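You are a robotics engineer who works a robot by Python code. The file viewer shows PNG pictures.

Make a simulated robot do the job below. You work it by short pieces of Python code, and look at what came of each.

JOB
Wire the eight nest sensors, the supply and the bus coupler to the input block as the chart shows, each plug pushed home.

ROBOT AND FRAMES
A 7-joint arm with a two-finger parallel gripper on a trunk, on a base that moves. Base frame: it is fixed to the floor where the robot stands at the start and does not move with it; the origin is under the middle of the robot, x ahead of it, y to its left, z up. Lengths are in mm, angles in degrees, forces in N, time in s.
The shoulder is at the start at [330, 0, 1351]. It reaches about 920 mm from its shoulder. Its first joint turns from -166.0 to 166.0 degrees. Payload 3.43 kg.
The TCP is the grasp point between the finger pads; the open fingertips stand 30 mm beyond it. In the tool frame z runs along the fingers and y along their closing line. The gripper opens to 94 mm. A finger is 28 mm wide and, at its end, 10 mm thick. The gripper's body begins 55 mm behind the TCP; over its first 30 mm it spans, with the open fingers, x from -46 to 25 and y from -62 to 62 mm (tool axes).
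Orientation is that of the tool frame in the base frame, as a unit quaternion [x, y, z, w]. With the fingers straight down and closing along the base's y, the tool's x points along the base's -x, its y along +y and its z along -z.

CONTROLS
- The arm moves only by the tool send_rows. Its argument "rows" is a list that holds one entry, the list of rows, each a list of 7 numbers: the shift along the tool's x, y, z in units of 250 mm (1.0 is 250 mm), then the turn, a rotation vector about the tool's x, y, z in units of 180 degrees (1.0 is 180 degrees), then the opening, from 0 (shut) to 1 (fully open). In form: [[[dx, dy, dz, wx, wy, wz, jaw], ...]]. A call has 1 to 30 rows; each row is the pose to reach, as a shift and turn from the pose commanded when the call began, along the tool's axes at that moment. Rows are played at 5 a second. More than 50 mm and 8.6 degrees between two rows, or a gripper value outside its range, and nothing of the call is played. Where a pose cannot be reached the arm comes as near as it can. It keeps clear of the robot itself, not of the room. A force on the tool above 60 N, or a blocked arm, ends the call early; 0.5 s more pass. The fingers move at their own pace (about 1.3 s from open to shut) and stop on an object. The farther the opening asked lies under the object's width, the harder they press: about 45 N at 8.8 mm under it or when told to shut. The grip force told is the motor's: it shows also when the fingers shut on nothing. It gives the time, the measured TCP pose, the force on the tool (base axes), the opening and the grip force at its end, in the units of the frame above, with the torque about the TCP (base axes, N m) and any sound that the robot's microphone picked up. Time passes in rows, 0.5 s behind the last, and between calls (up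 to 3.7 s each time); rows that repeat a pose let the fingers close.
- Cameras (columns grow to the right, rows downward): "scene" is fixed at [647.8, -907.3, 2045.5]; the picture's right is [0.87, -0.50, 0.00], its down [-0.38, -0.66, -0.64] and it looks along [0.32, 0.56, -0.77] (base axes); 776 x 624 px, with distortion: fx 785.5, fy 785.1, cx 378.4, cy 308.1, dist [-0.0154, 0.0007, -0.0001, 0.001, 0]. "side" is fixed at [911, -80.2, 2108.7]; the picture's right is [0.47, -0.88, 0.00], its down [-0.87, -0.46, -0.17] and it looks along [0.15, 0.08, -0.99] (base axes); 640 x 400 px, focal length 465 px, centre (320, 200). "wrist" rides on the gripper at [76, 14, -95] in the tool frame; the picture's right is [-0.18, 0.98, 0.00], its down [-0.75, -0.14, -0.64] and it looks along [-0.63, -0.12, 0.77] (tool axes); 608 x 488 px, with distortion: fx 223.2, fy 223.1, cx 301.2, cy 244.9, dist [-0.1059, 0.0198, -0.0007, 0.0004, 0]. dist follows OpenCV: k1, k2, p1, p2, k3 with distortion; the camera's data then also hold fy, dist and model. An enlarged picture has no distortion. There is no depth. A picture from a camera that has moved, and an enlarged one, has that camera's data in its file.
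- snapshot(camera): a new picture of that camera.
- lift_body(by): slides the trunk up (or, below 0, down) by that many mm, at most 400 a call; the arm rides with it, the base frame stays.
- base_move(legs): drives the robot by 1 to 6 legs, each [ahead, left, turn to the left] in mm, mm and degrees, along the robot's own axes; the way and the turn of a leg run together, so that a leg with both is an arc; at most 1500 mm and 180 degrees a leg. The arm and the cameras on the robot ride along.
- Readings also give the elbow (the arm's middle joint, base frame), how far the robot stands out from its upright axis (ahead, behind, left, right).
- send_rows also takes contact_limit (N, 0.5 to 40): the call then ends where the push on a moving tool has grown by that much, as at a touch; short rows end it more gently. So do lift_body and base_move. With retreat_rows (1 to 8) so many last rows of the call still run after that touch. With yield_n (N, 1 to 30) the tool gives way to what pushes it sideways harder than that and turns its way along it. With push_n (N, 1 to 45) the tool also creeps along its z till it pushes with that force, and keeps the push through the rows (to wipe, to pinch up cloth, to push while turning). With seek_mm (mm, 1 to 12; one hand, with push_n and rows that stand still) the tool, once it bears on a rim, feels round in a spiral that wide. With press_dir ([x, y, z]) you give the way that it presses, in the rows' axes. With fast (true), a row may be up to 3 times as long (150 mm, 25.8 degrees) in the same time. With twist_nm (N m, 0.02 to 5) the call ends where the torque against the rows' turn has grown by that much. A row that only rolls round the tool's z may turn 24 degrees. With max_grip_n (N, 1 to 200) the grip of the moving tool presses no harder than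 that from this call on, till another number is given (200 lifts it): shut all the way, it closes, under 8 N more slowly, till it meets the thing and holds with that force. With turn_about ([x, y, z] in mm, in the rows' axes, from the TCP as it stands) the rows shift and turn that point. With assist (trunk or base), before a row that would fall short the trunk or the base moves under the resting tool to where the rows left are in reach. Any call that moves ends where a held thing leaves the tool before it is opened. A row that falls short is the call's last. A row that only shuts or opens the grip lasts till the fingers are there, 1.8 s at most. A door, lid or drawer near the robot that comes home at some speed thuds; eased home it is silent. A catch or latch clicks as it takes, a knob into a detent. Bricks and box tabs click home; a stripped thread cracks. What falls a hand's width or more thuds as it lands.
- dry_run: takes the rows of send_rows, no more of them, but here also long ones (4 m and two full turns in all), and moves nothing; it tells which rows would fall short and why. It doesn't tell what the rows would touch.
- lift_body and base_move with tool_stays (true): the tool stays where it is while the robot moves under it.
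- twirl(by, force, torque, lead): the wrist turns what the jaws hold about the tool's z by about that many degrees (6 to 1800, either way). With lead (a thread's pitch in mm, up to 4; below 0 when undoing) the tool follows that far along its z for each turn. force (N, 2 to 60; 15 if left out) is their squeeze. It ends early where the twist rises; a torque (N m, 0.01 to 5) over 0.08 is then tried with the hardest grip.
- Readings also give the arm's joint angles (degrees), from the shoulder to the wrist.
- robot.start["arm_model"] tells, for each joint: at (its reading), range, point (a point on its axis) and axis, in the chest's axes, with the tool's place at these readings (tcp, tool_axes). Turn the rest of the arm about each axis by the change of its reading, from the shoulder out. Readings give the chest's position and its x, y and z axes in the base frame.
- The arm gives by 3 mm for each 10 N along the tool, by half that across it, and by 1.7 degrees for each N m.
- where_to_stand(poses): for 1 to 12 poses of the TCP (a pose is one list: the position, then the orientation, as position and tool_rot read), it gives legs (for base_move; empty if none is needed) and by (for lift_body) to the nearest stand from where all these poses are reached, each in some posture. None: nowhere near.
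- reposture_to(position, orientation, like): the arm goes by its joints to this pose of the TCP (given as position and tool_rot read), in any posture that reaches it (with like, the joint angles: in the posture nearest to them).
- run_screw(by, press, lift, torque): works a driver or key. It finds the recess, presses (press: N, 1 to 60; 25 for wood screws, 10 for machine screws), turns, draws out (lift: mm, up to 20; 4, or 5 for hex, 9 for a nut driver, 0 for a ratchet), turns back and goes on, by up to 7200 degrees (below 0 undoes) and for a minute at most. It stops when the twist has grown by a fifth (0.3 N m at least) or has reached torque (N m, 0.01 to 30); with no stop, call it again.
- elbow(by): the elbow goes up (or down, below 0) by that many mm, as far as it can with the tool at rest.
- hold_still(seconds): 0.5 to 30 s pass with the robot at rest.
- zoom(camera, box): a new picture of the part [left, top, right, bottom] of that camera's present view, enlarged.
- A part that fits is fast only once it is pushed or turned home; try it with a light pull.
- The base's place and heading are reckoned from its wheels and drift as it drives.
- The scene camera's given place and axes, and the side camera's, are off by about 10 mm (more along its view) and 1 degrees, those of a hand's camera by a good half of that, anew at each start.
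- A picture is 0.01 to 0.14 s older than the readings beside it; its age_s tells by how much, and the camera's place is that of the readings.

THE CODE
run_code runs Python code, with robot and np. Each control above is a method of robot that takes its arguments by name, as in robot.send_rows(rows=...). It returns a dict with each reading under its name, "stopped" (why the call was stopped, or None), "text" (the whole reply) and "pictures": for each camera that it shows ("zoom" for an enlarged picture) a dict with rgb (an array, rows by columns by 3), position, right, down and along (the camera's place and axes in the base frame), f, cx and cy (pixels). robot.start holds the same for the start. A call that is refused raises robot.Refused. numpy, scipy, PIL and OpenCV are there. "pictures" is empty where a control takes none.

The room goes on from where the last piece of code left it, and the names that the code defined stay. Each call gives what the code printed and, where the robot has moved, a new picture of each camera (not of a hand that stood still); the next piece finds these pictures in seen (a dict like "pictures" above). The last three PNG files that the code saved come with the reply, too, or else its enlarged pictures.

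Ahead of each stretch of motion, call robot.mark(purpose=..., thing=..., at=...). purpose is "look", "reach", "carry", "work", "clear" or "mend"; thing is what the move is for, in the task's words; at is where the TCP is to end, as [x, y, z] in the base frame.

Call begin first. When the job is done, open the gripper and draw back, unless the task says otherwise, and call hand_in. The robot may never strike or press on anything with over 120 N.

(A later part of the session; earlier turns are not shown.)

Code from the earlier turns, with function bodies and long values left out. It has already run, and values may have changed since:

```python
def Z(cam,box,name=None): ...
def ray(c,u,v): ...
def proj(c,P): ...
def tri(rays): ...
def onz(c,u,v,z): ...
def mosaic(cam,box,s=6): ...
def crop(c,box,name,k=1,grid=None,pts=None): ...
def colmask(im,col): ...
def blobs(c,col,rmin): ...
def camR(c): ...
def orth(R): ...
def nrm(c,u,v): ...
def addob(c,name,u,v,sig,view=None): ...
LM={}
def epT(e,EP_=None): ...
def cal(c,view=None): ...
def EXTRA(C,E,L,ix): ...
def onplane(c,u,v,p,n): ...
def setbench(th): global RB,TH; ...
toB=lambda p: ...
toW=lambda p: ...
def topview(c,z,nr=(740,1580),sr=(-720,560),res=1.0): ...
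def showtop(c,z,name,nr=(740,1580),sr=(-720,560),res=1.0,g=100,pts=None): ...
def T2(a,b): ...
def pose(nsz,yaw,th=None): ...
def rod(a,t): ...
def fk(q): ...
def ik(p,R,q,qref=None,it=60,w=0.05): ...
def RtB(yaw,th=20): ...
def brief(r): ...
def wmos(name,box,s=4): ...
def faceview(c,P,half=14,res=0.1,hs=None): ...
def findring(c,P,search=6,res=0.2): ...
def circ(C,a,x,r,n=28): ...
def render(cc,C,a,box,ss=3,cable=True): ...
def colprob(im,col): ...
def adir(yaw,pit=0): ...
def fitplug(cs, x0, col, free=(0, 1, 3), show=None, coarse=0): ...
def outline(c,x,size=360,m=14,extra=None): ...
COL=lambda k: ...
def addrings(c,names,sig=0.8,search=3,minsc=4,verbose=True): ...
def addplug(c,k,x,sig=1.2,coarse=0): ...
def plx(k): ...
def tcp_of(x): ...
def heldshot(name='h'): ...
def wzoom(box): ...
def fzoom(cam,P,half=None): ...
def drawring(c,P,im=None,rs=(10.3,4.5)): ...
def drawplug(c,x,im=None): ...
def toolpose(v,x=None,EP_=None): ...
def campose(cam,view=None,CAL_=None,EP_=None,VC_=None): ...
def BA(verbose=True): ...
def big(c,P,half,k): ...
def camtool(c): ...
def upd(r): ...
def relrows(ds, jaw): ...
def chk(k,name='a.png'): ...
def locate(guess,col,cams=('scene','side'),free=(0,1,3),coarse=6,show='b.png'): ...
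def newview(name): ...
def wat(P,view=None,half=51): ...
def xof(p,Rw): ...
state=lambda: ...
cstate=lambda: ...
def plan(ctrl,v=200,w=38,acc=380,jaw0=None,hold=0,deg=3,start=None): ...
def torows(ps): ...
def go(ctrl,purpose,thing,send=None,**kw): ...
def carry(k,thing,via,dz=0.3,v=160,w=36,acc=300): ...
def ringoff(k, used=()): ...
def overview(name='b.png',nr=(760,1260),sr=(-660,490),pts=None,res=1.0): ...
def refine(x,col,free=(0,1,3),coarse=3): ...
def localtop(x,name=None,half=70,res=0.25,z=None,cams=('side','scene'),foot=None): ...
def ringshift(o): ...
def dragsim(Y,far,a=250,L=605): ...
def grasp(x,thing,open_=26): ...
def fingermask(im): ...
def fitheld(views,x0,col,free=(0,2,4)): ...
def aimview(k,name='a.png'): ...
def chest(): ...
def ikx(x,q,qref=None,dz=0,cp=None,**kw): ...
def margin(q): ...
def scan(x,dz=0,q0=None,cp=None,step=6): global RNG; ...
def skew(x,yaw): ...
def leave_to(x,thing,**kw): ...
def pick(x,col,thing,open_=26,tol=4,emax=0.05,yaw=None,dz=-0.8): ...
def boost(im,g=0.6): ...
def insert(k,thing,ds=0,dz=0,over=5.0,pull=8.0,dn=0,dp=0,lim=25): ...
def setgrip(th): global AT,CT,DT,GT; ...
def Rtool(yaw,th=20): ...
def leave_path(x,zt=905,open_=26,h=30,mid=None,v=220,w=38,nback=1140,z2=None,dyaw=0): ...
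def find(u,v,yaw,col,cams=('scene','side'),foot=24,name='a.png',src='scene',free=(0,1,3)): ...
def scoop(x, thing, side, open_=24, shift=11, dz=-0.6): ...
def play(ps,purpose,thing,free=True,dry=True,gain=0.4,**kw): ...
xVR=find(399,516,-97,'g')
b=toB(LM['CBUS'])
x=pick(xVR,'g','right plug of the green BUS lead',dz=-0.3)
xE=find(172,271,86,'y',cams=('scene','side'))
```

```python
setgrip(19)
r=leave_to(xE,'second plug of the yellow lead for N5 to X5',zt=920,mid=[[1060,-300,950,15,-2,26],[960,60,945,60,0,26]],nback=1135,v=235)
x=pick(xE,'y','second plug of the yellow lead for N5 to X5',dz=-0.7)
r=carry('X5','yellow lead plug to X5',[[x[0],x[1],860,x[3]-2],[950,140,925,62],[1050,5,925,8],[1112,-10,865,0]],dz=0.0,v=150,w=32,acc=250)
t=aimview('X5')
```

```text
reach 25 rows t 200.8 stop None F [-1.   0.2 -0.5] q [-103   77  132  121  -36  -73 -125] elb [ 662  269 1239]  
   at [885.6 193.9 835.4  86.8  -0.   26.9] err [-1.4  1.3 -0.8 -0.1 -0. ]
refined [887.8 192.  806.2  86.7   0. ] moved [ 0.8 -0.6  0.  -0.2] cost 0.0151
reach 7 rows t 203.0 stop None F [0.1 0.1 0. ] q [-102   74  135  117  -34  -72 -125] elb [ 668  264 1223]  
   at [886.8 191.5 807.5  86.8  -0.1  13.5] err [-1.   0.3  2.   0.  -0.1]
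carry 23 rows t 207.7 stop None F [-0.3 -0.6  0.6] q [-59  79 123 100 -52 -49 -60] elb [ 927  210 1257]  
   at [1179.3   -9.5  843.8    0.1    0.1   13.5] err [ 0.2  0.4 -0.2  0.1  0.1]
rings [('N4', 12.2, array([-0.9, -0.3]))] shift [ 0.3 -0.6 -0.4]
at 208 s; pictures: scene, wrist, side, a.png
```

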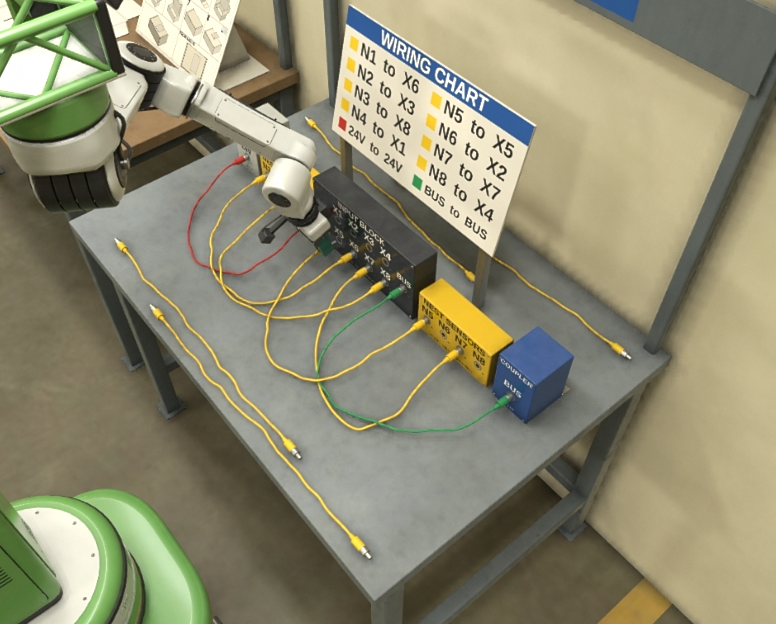

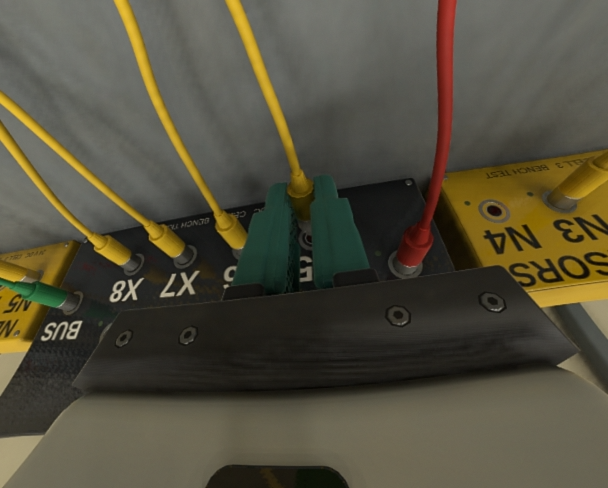

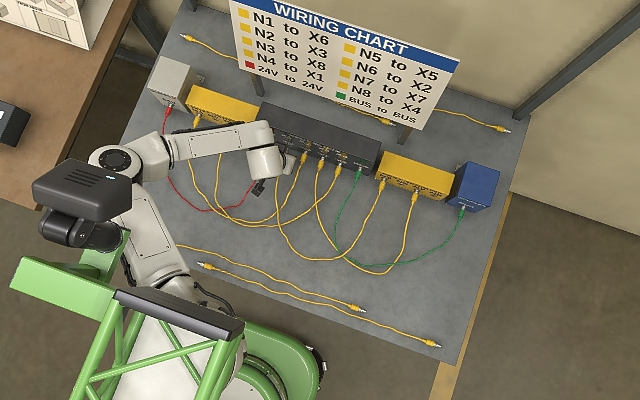

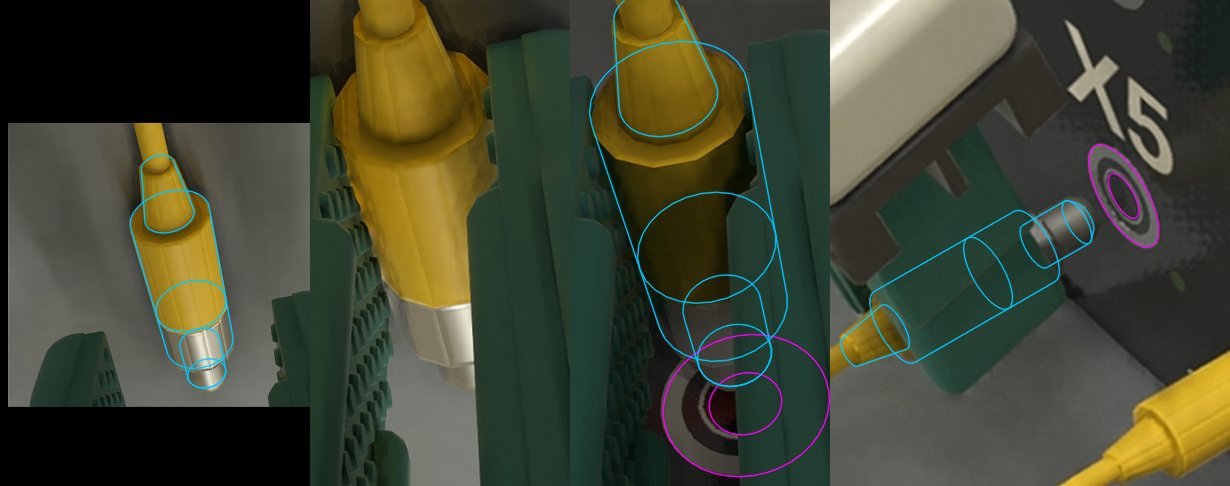

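```python
ok=insert('X5','yellow lead plug into X5',ds=-0.5,dz=-0.5,dn=-0.3)
overview()
xC=find(122,247,90,'y',cams=('scene',))
```

```text
work 11 rows t 210.2 stop None F [-11.8   1.4   2.3] q [-56  79 123  96 -56 -48 -58] elb [ 941  202 1259] {'heard': 'snap'} 
   at [1197.1  -10.6  844.9    0.3   -0.5   13.5] err [-6.8 -0.2  1.3  0.2 -0.5]
work 5 rows t 211.3 stop None F [ 5.4  0.8 -0.5] q [-57  79 123  97 -54 -48 -59] elb [ 939  205 1257]  
   at [1197.9  -10.9  844.1    0.     0.5   13.5] err [ 2.  -0.5  0.5 -0.   0.5]
   gave -0.8 short of face 1.0
plug [835.8 331.2 806.2  90.4   0. ] 0.021
at 211 s; pictures: scene, wrist, side, b.png, a.png
```

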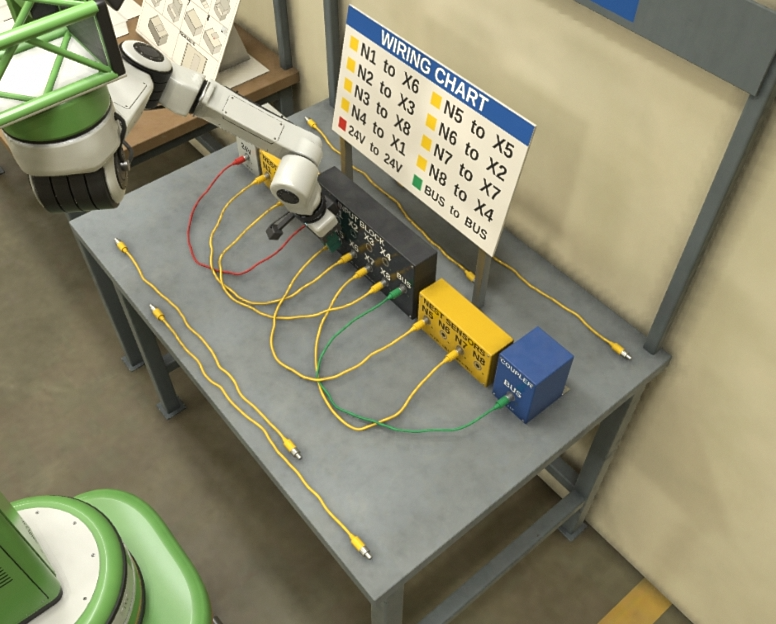

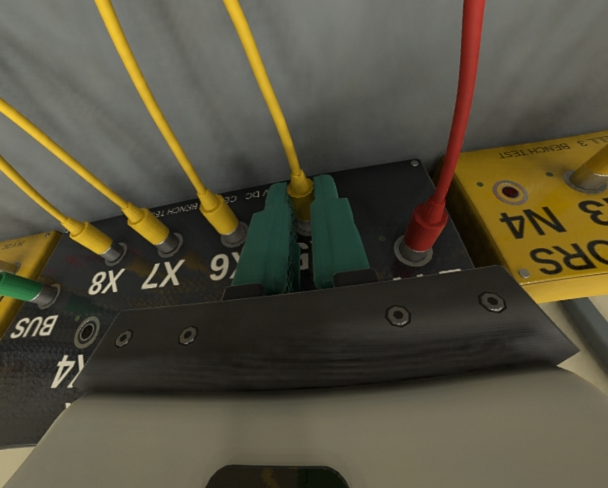

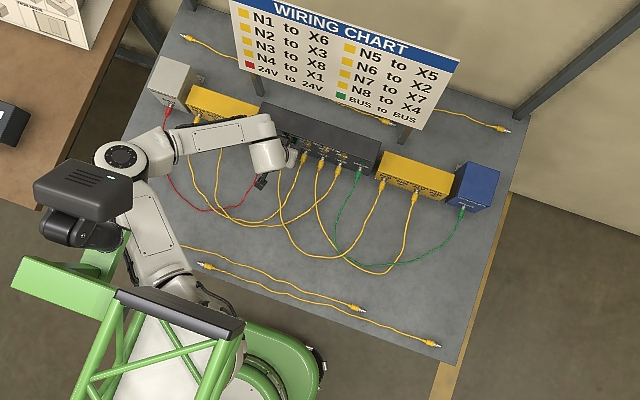

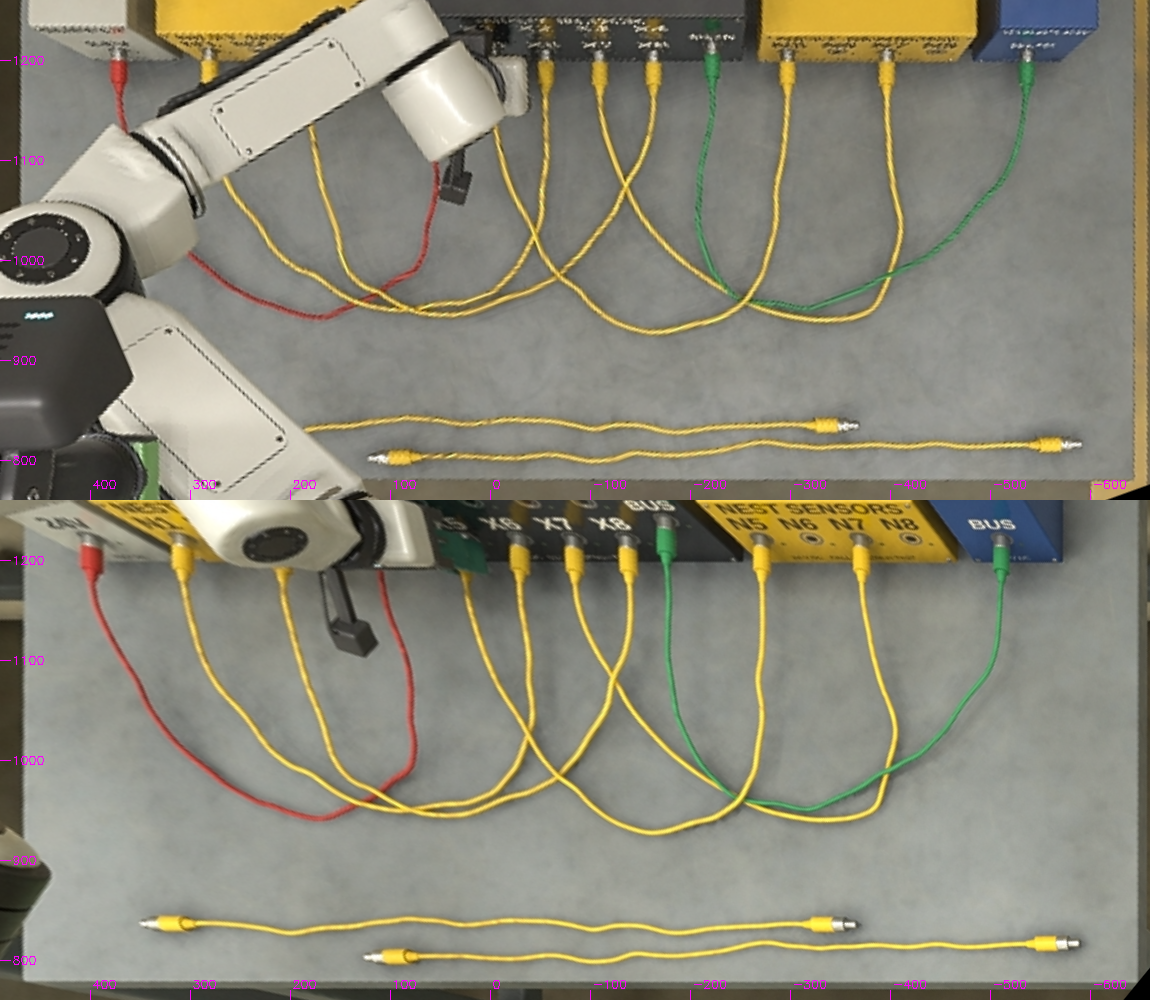

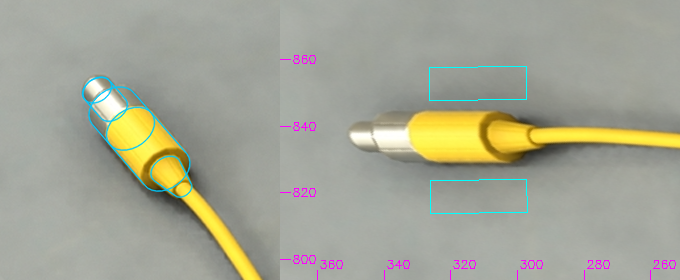

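```python
setgrip(10)
r=leave_to(xC,'left plug of the yellow lead for N2 to X3',zt=925,mid=[[980,170,950,45,4,26]],nback=1135)
x=pick(xC,'y','left plug of the yellow lead for N2 to X3',dz=-0.4)
r=carry('N2','yellow lead plug to N2',[[x[0],x[1],860,x[3]-2],[920,300,925,62],[1050,222,925,8],[1112,216,865,0]],dz=-0.3,v=160,w=34,acc=270)
t=aimview('N2')
```

```text
reach 20 rows t 216.6 stop None F [ 0.6  0.5 -0.3] q [-120   78  125   99  -59  -58  -85] elb [ 567  243 1257]  
   at [832.9 330.2 834.5  90.5  -0.1  26.7] err [-2.8 -1.1 -1.7  0.1 -0.1]
refined [836.4 331.3 806.2  90.7   0. ] moved [0.7 0.1 0.  0.2] cost 0.0106
reach 7 rows t 218.8 stop None F [ 0.3 -0.  -0.1] q [-118   76  126   96  -57  -56  -85] elb [ 577  244 1236]  
   at [835.9 329.9 806.1  90.9  -0.1  13.5] err [-0.5 -0.6  0.3  0.3 -0.1]
carry 23 rows t 223.6 stop None F [-0.3 -0.5  0.3] q [-76  75 117  73 -82 -50  -3] elb [ 839  254 1241]  
   at [1177.8  214.8  845.2    0.2    0.3   13.5] err [-1.8 -1.1  1.5  0.2  0.3]
rings [('N4', 12.1, array([ 0. , -1.5]))] shift [-0.5  0.4 -1. ]
at 224 s; pictures: scene, wrist, side, a.png
```

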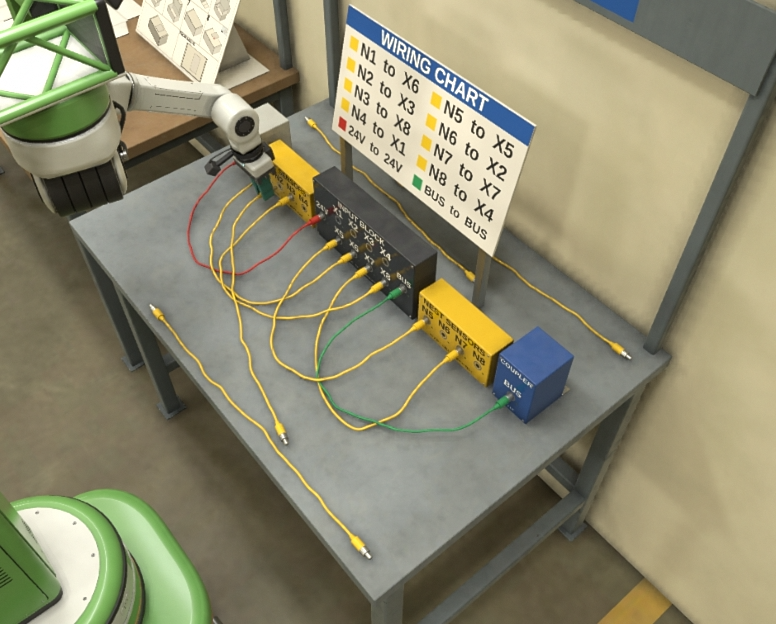

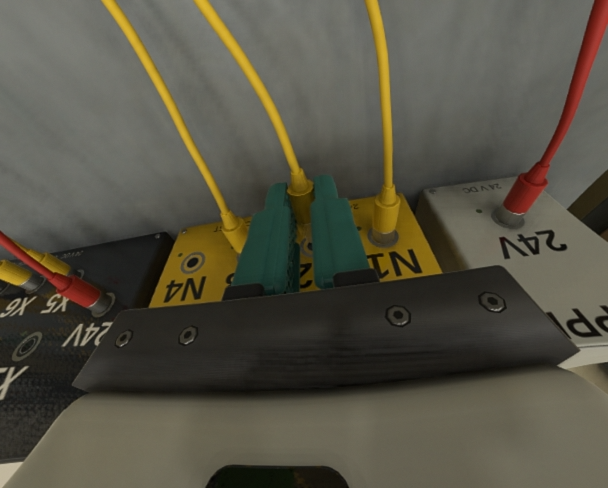

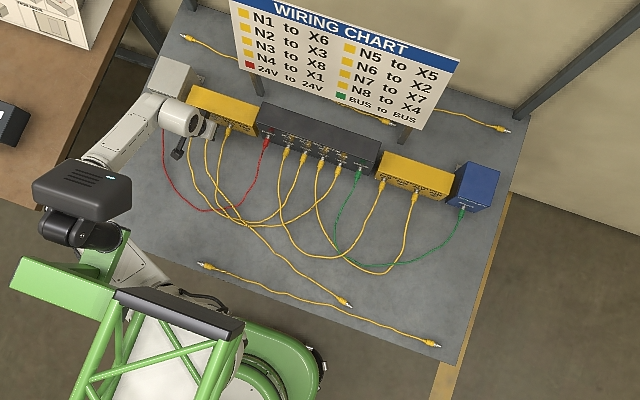

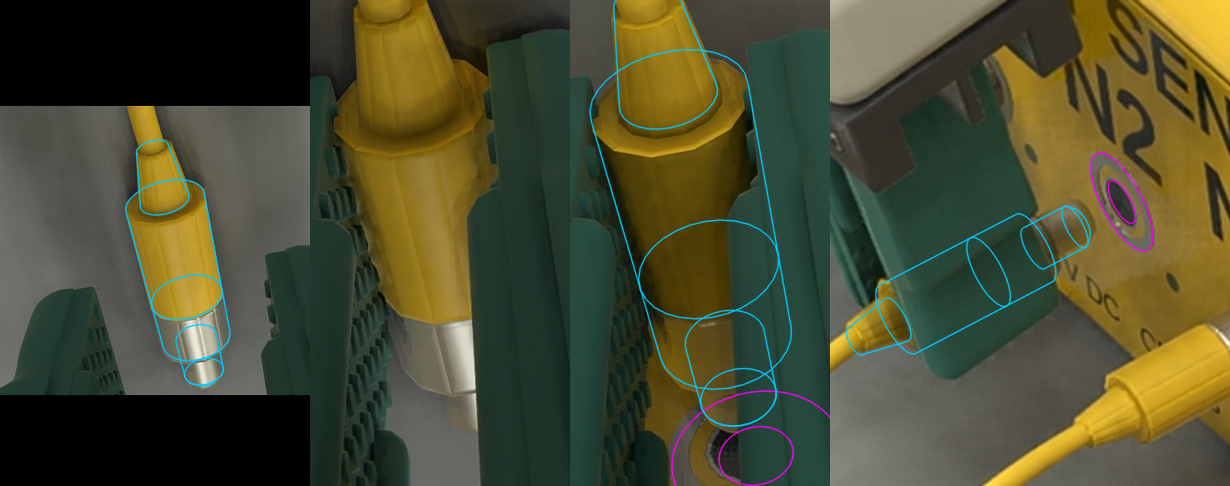

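```python
ok=insert('N2','yellow lead plug into N2',ds=-0.5,dz=-1.1,dn=-0.9)
xC2=find(280,430,-108,'y')
```

```text
work 11 rows t 226.0 stop None F [-15.8  -3.5   5.2] q [-72  75 117  68 -85 -51  -1] elb [ 854  245 1240] {'heard': 'snap'} 
   at [1198.8  216.1  844.5   -0.1   -0.4   13.5] err [-4.9  0.6  1.5 -0.2 -0.5]
work 5 rows t 227.1 stop None F [3.  0.4 0. ] q [-73  75 117  69 -84 -50  -1] elb [ 852  248 1238]  
   at [1197.9  215.8  844.8    0.1    0.6   13.5] err [2.2 0.4 1.8 0.  0.4]
   gave 0.9 short of face 0.8
plug [ 835.9 -315.7  806.2 -109.     0. ] 0.0123
at 227 s; pictures: scene, wrist, side, a.png
```

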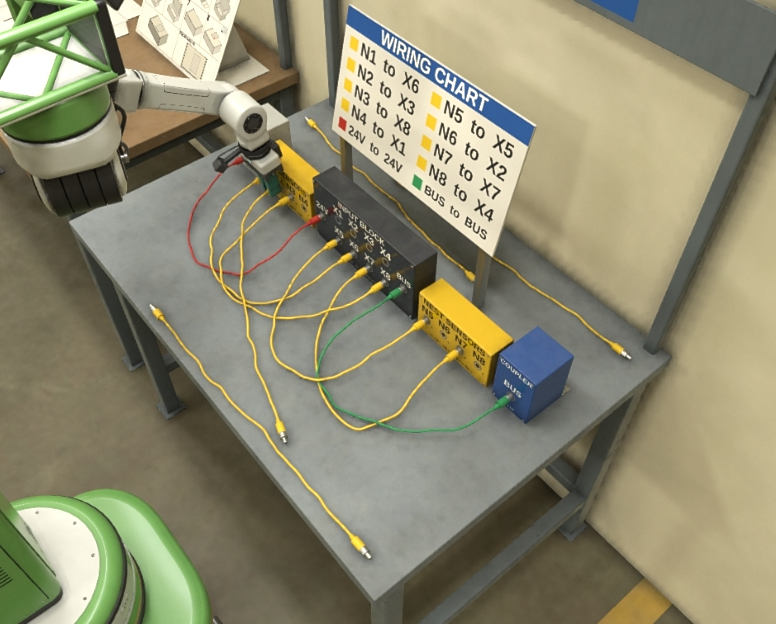

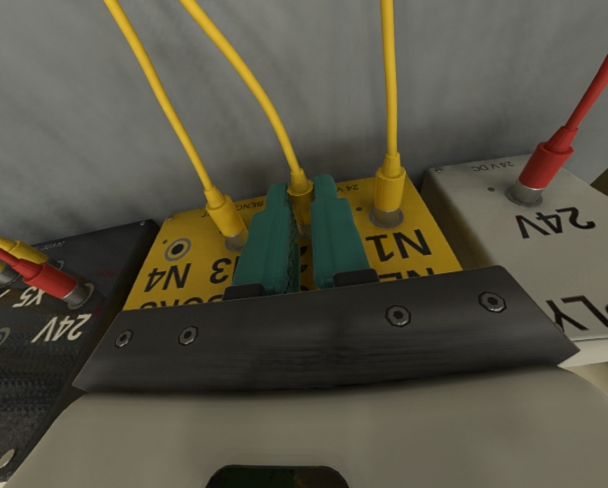

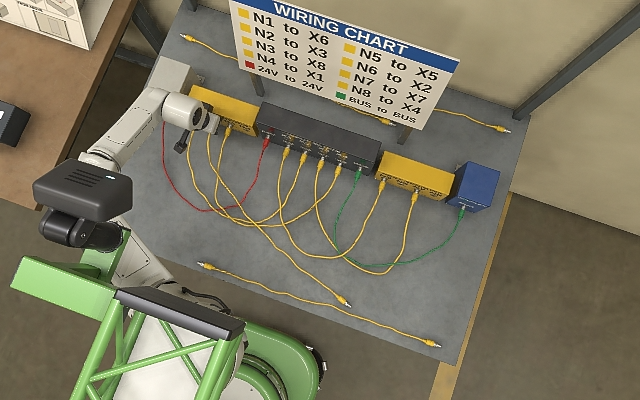

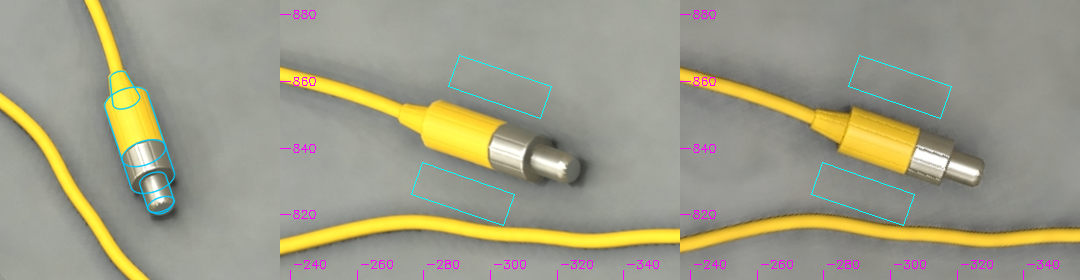

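```python
setgrip(13)
r=leave_to(xC2,'second plug of the yellow lead for N2 to X3',zt=935,mid=[[1010,-60,960,-52,-1,22]],nback=1135,open_=22)
x=pick(xC2,'y','second plug of the yellow lead for N2 to X3',open_=22,dz=-0.4)
r=carry('X3','yellow lead plug to X3',[[x[0]+2,x[1]+4,850,x[3]+2],[905,-260,925,-78],[1040,-150,945,-16],[1116,-114,912,0]],dz=-0.3,v=160,w=34,acc=270)
t=aimview('X3')
```

```text
reach 24 rows t 232.7 stop None F [-0.1  0.2  0. ] q [-34  55 127 124 -43 -72   5] elb [ 980   53 1116]  
   at [ 835.3 -315.9  835.9 -109.    -0.2   22.5] err [-0.6 -0.2 -0.3 -0.  -0.2]
refined [ 835.5 -316.8  806.2 -109.3    0. ] moved [-0.4 -1.   0.  -0.2] cost 0.0123
reach 7 rows t 234.7 stop None F [0.3 0.4 1.4] q [-34  54 129 119 -41 -68   7] elb [ 973   55 1110]  
   at [ 836.  -316.2  806.2 -109.    -0.1   13.3] err [ 0.2 -0.2  0.4  0.1 -0.1]
carry 24 rows t 239.6 stop None F [ 0.2 -0.5 -0.7] q [-58  51  92 106 -43 -89 -45] elb [ 903  144 1114]  
   at [1179.7 -115.3  904.5    0.2    0.2   13.3] err [ 0.7 -1.2  0.7  0.2  0.2]
rings [('X2', 21.1, array([-0.3, -1.3])), ('X1', 19.0, array([-0.3, -1.3]))] shift [-0.2 -0.4 -1.1]
at 240 s; pictures: scene, wrist, side, a.png
```

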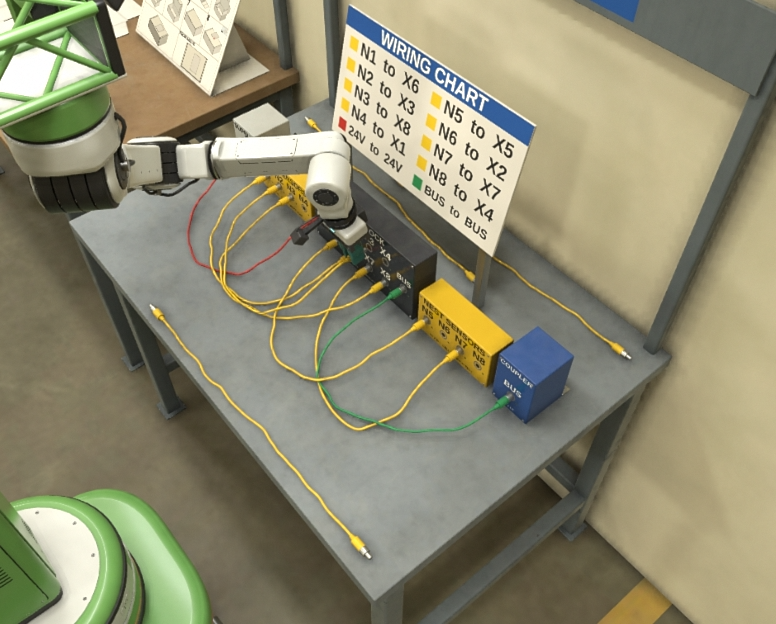

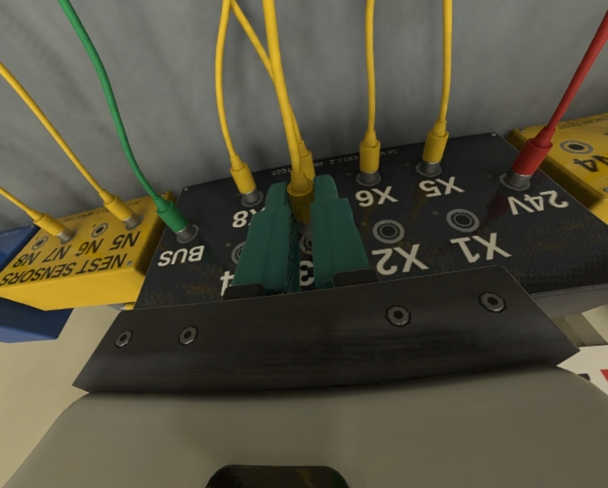

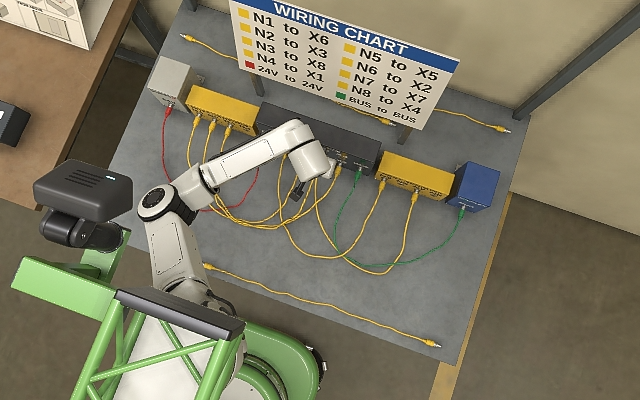

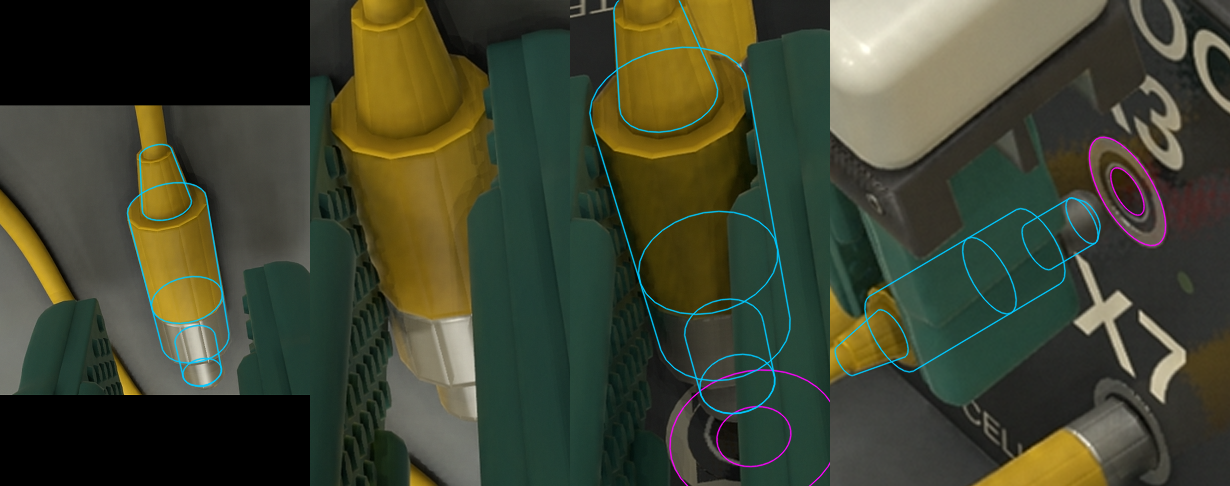

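```python
ok=insert('X3','yellow lead plug into X3',ds=-0.4,dz=-1.1,dn=-0.5)
xD=find(158,314,91,'y',cams=('scene',))
setgrip(10)
ps=leave_path(xD,zt=915,mid=[[980,0,965,45,1,26]],nback=1135);print(len(ps),robot.dry_run(rows=[torows(ps+[tcp_of(xD)+(26,)])])['text'])
print(ikx(xD,[-130,60,135,130,-25,-85,-120])[:2])
```

```text
work 11 rows t 242.1 stop None F [-12.6   0.2   2.4] q [-55  52  90 102 -44 -89 -43] elb [ 914  136 1120] {'heard': 'snap'} 
   at [1197.9 -113.5  903.1    0.1   -0.4   13.3] err [-5.6  0.9  0.1  0.1 -0.5]
work 5 rows t 243.2 stop None F [ 7.8 -2.6 -0.2] q [-56  52  90 103 -43 -88 -43] elb [ 913  136 1120]  
   at [1198.  -115.   903.5    0.1    0.8   13.3] err [ 2.5 -0.6  0.5 -0.   0.7]
   gave -0.1 short of face 0.5
plug [802.6 108.6 806.2  91.2   0. ] 0.017
19 every row is in reach
(array([-129.3,   65.5,  139.9,  128.1,  -28.1,  -76.6, -112.3]), np.float64(6.603352543655264e-09))
at 243 s; pictures: scene, wrist, side, a.png
```

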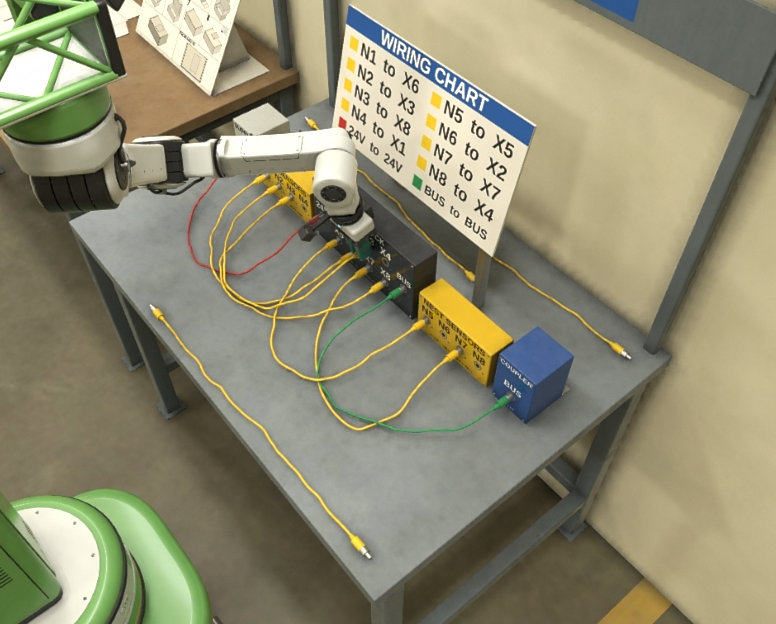

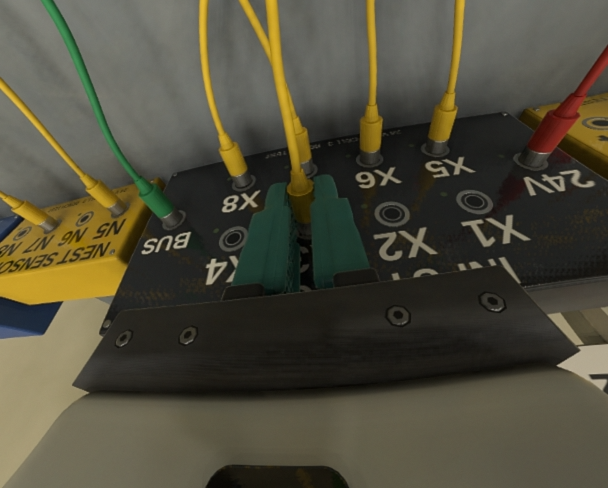

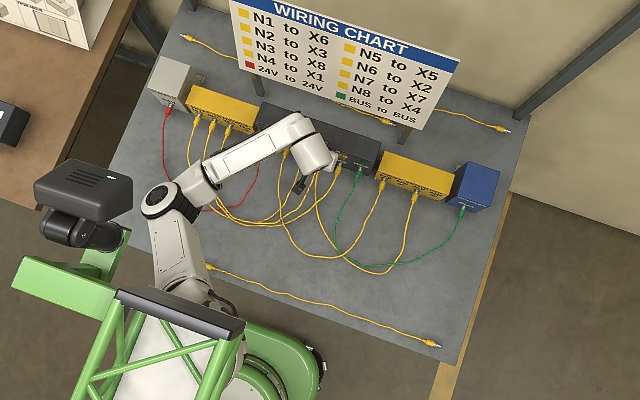

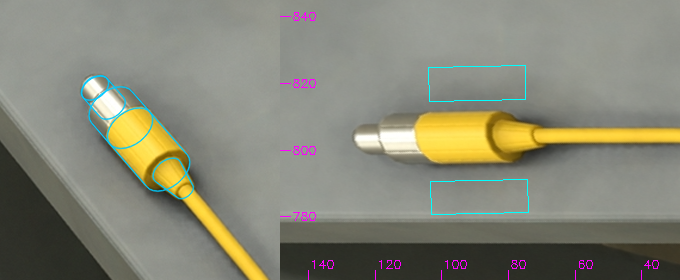

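```python
r=play(ps,'reach','left plug of the yellow lead for N6 to X2',dry=False)
x=pick(xD,'y','left plug of the yellow lead for N6 to X2',dz=-0.4)
r=carry('X2','yellow lead plug to X2',[[x[0]+2,x[1],850,x[3]-2],[920,130,920,64],[1090,40,960,20],[1116,-60,915,0]],dz=-0.6,v=160,w=34,acc=270)
t=aimview('X2')
```

```text
reach 19 rows t 248.3 stop None F [-0.8  0.2 -0.2] q [-131   67  137  132  -31  -80 -111] elb [ 522  185 1177]  
   at [802.8 109.  836.   91.2  -0.   26.5] err [ 0.2  0.5 -0.2  0.  -0. ]
refined [802.1 108.4 806.2  91.2   0. ] moved [-0.5 -0.1  0.  -0. ] cost 0.0082
reach 7 rows t 250.4 stop None F [-0.   0.1 -0. ] q [-131   65  140  128  -28  -77 -111] elb [ 521  177 1165]  
   at [802.8 108.8 806.2  91.2  -0.3  13.4] err [ 0.6  1.2  0.4  0.1 -0.3]
carry 23 rows t 255.1 stop None F [ 0.1 -0.1  0.2] q [-59  69 105 102 -59 -74 -49] elb [ 923  192 1205]  
   at [1178.9  -61.5  903.1    0.2   -0.1   13.4] err [-0.2  0.5 -0.4  0.2 -0.1]
rings [('X1', 20.2, array([-1. ,  0.6])), ('X4', 14.8, array([-0.1,  0.5]))] shift [ 0.6 -0.7  0.1]
at 255 s; pictures: scene, wrist, side, a.png
```

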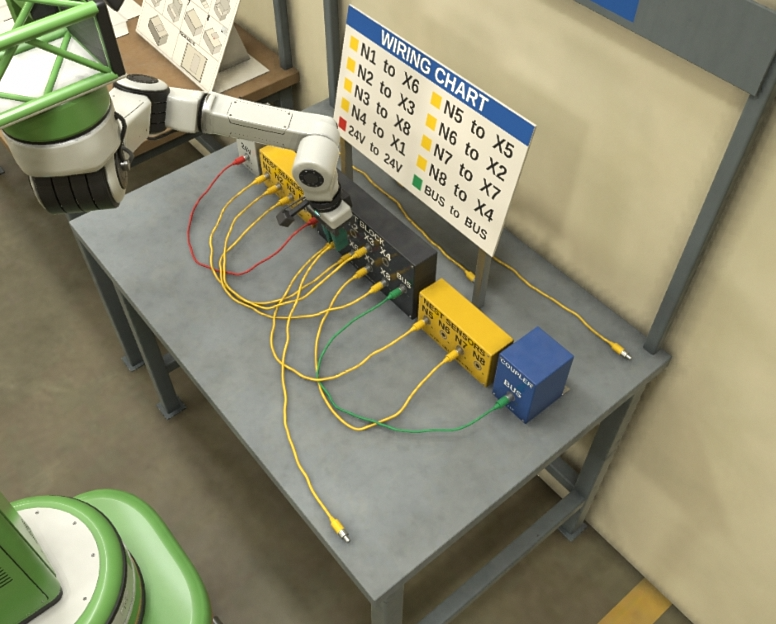

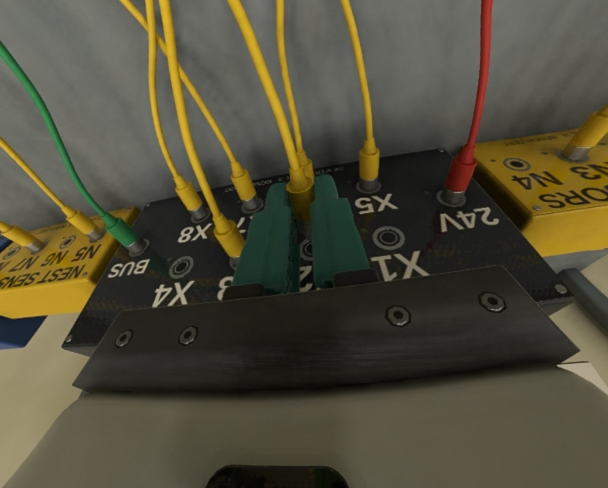

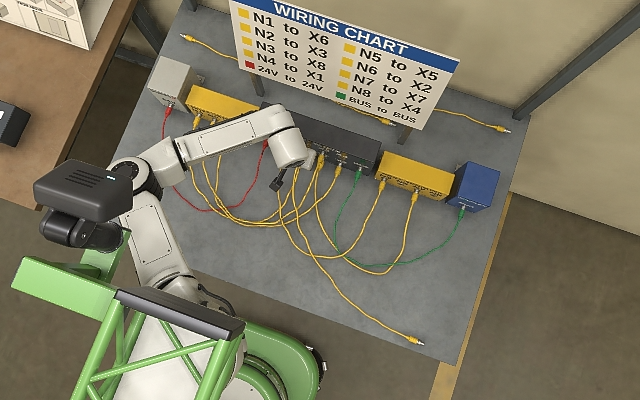

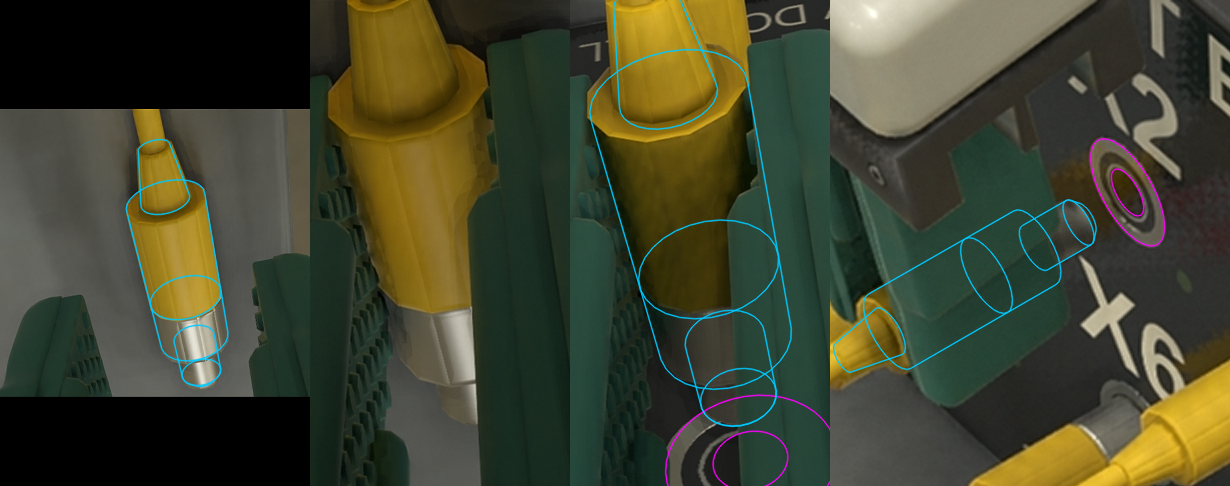

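```python
ok=insert('X2','yellow lead plug into X2',ds=-0.6,dz=0.6,dn=0.6)
Sn=robot.snapshot(camera='scene')['pictures']['scene'];Sn['cam']='scene'
bl=[p for p,a in blobs(Sn,'y',2) if p[1]>480];print(bl)
xD2=find(*bl[-1],-95,'y')
```

```text
work 11 rows t 257.6 stop None F [-15.3   1.   -0.5] q [-56  69 103  97 -61 -74 -46] elb [ 938  182 1205] {'heard': 'snap'} 
   at [1199.5  -62.3  905.2   -0.2   -0.8   13.4] err [-5.2  0.4  0.5 -0.3 -0.7]
work 5 rows t 258.7 stop None F [ 4.6  1.9 -3. ] q [-57  69 103  98 -60 -74 -47] elb [ 933  185 1206]  
   at [1199.8  -62.   904.2   -0.2    0.    13.4] err [ 3.1  0.6 -0.5 -0.3  0.1]
   gave -0.3 short of face -0.1
[array([335.1, 525.7]), array([638.3, 606.8])]
plug [1079.3 -929.6  806.2 -119.7    0. ] 0.187
at 259 s; pictures: scene, wrist, side, a.png
```

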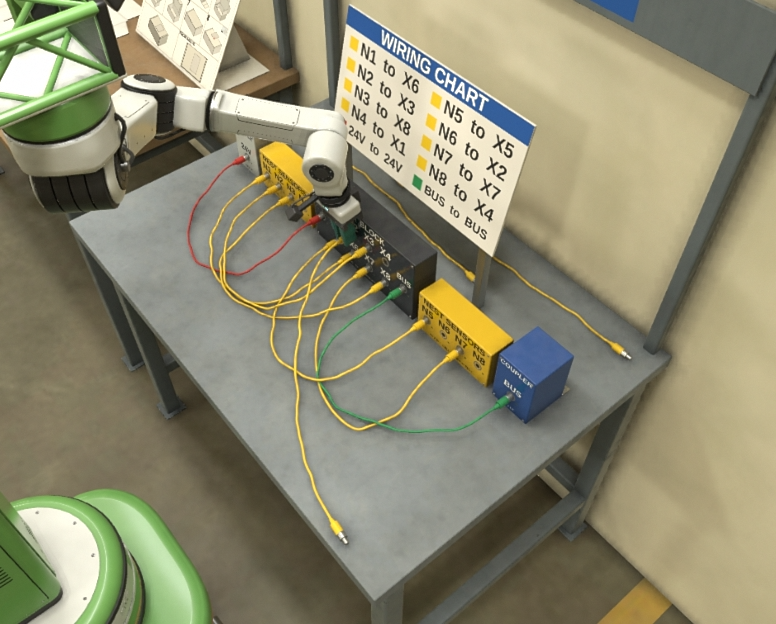

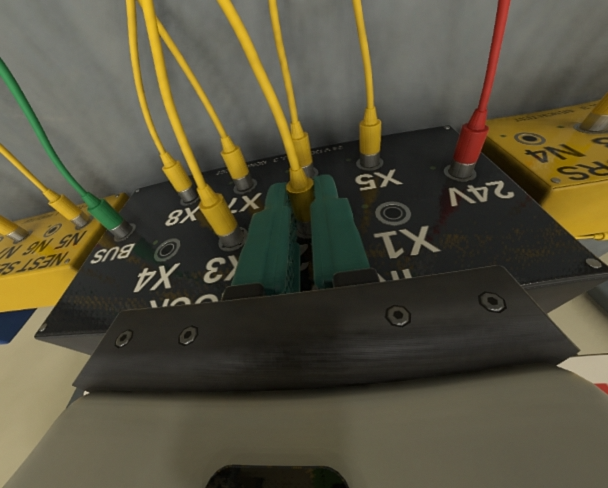

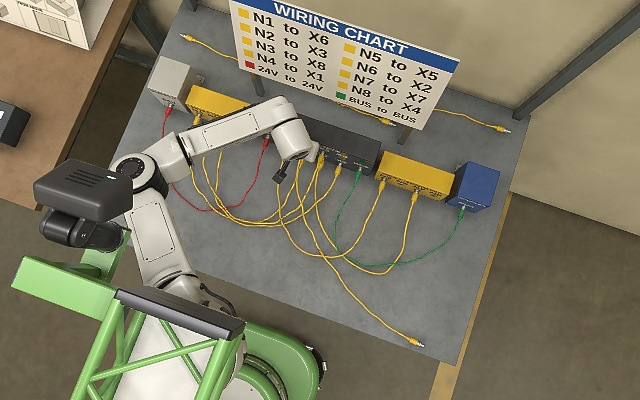

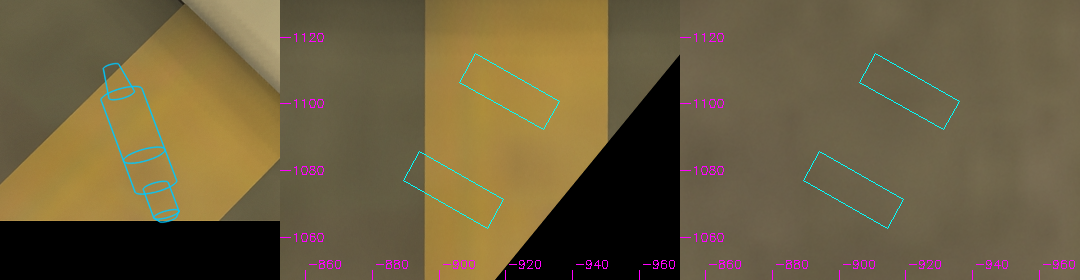

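```python
xD2=find(*bl[0],-98,'y',name='b.png')
assert 785<xD2[0]<860 and -560<xD2[1]<-480
r=leave_to(xD2,'second plug of the yellow lead for N6 to X2',zt=915,mid=[[990,-290,975,-50,0,26]],nback=1135)
x=pick(xD2,'y','second plug of the yellow lead for N6 to X2',dz=-0.6)
r=carry('N6','yellow lead plug to N6',[[x[0]+2,x[1]+3,850,x[3]+2],[900,-480,915,-72],[1045,-360,920,-12],[1112,-344,865,0]],dz=-0.3,v=160,w=34,acc=270)
t=aimview('N6')
```

```text
plug [ 802.8 -536.1  806.2  -96.1    0. ] 0.0089
reach 23 rows t 264.6 stop None F [0.6 0.1 0.6] q [ 18  56 103  94 -51 -73 -24] elb [ 992 -213 1138]  
   at [ 801.7 -535.2  835.9  -96.2    0.1   26.8] err [-1.   0.8 -0.3 -0.1  0.1]
refined [ 803.  -537.7  806.2  -96.4    0. ] moved [ 0.3 -1.6  0.  -0.3] cost 0.011
reach 7 rows t 266.7 stop None F [0.1 0.2 0.9] q [ 19  54 104  90 -49 -70 -21] elb [ 984 -208 1119]  
   at [ 800.7 -536.1  806.1  -96.7    0.1   13.8] err [-2.4  0.8  0.5 -0.4  0.1]
carry 23 rows t 271.5 stop None F [ 0.6 -0.1 -0.7] q [-16  54  89  81 -45 -82 -67] elb [1016  -35 1131]  
   at [1176.4 -343.9  843.3   -0.3   -0.    13.8] err [-2.3  0.1 -0.3 -0.3 -0. ]
rings [('N8', 11.4, array([0.4, 0.6]))] shift [0.3 0.1 0.3]
at 271 s; pictures: scene, wrist, side, b.png, a.png
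```

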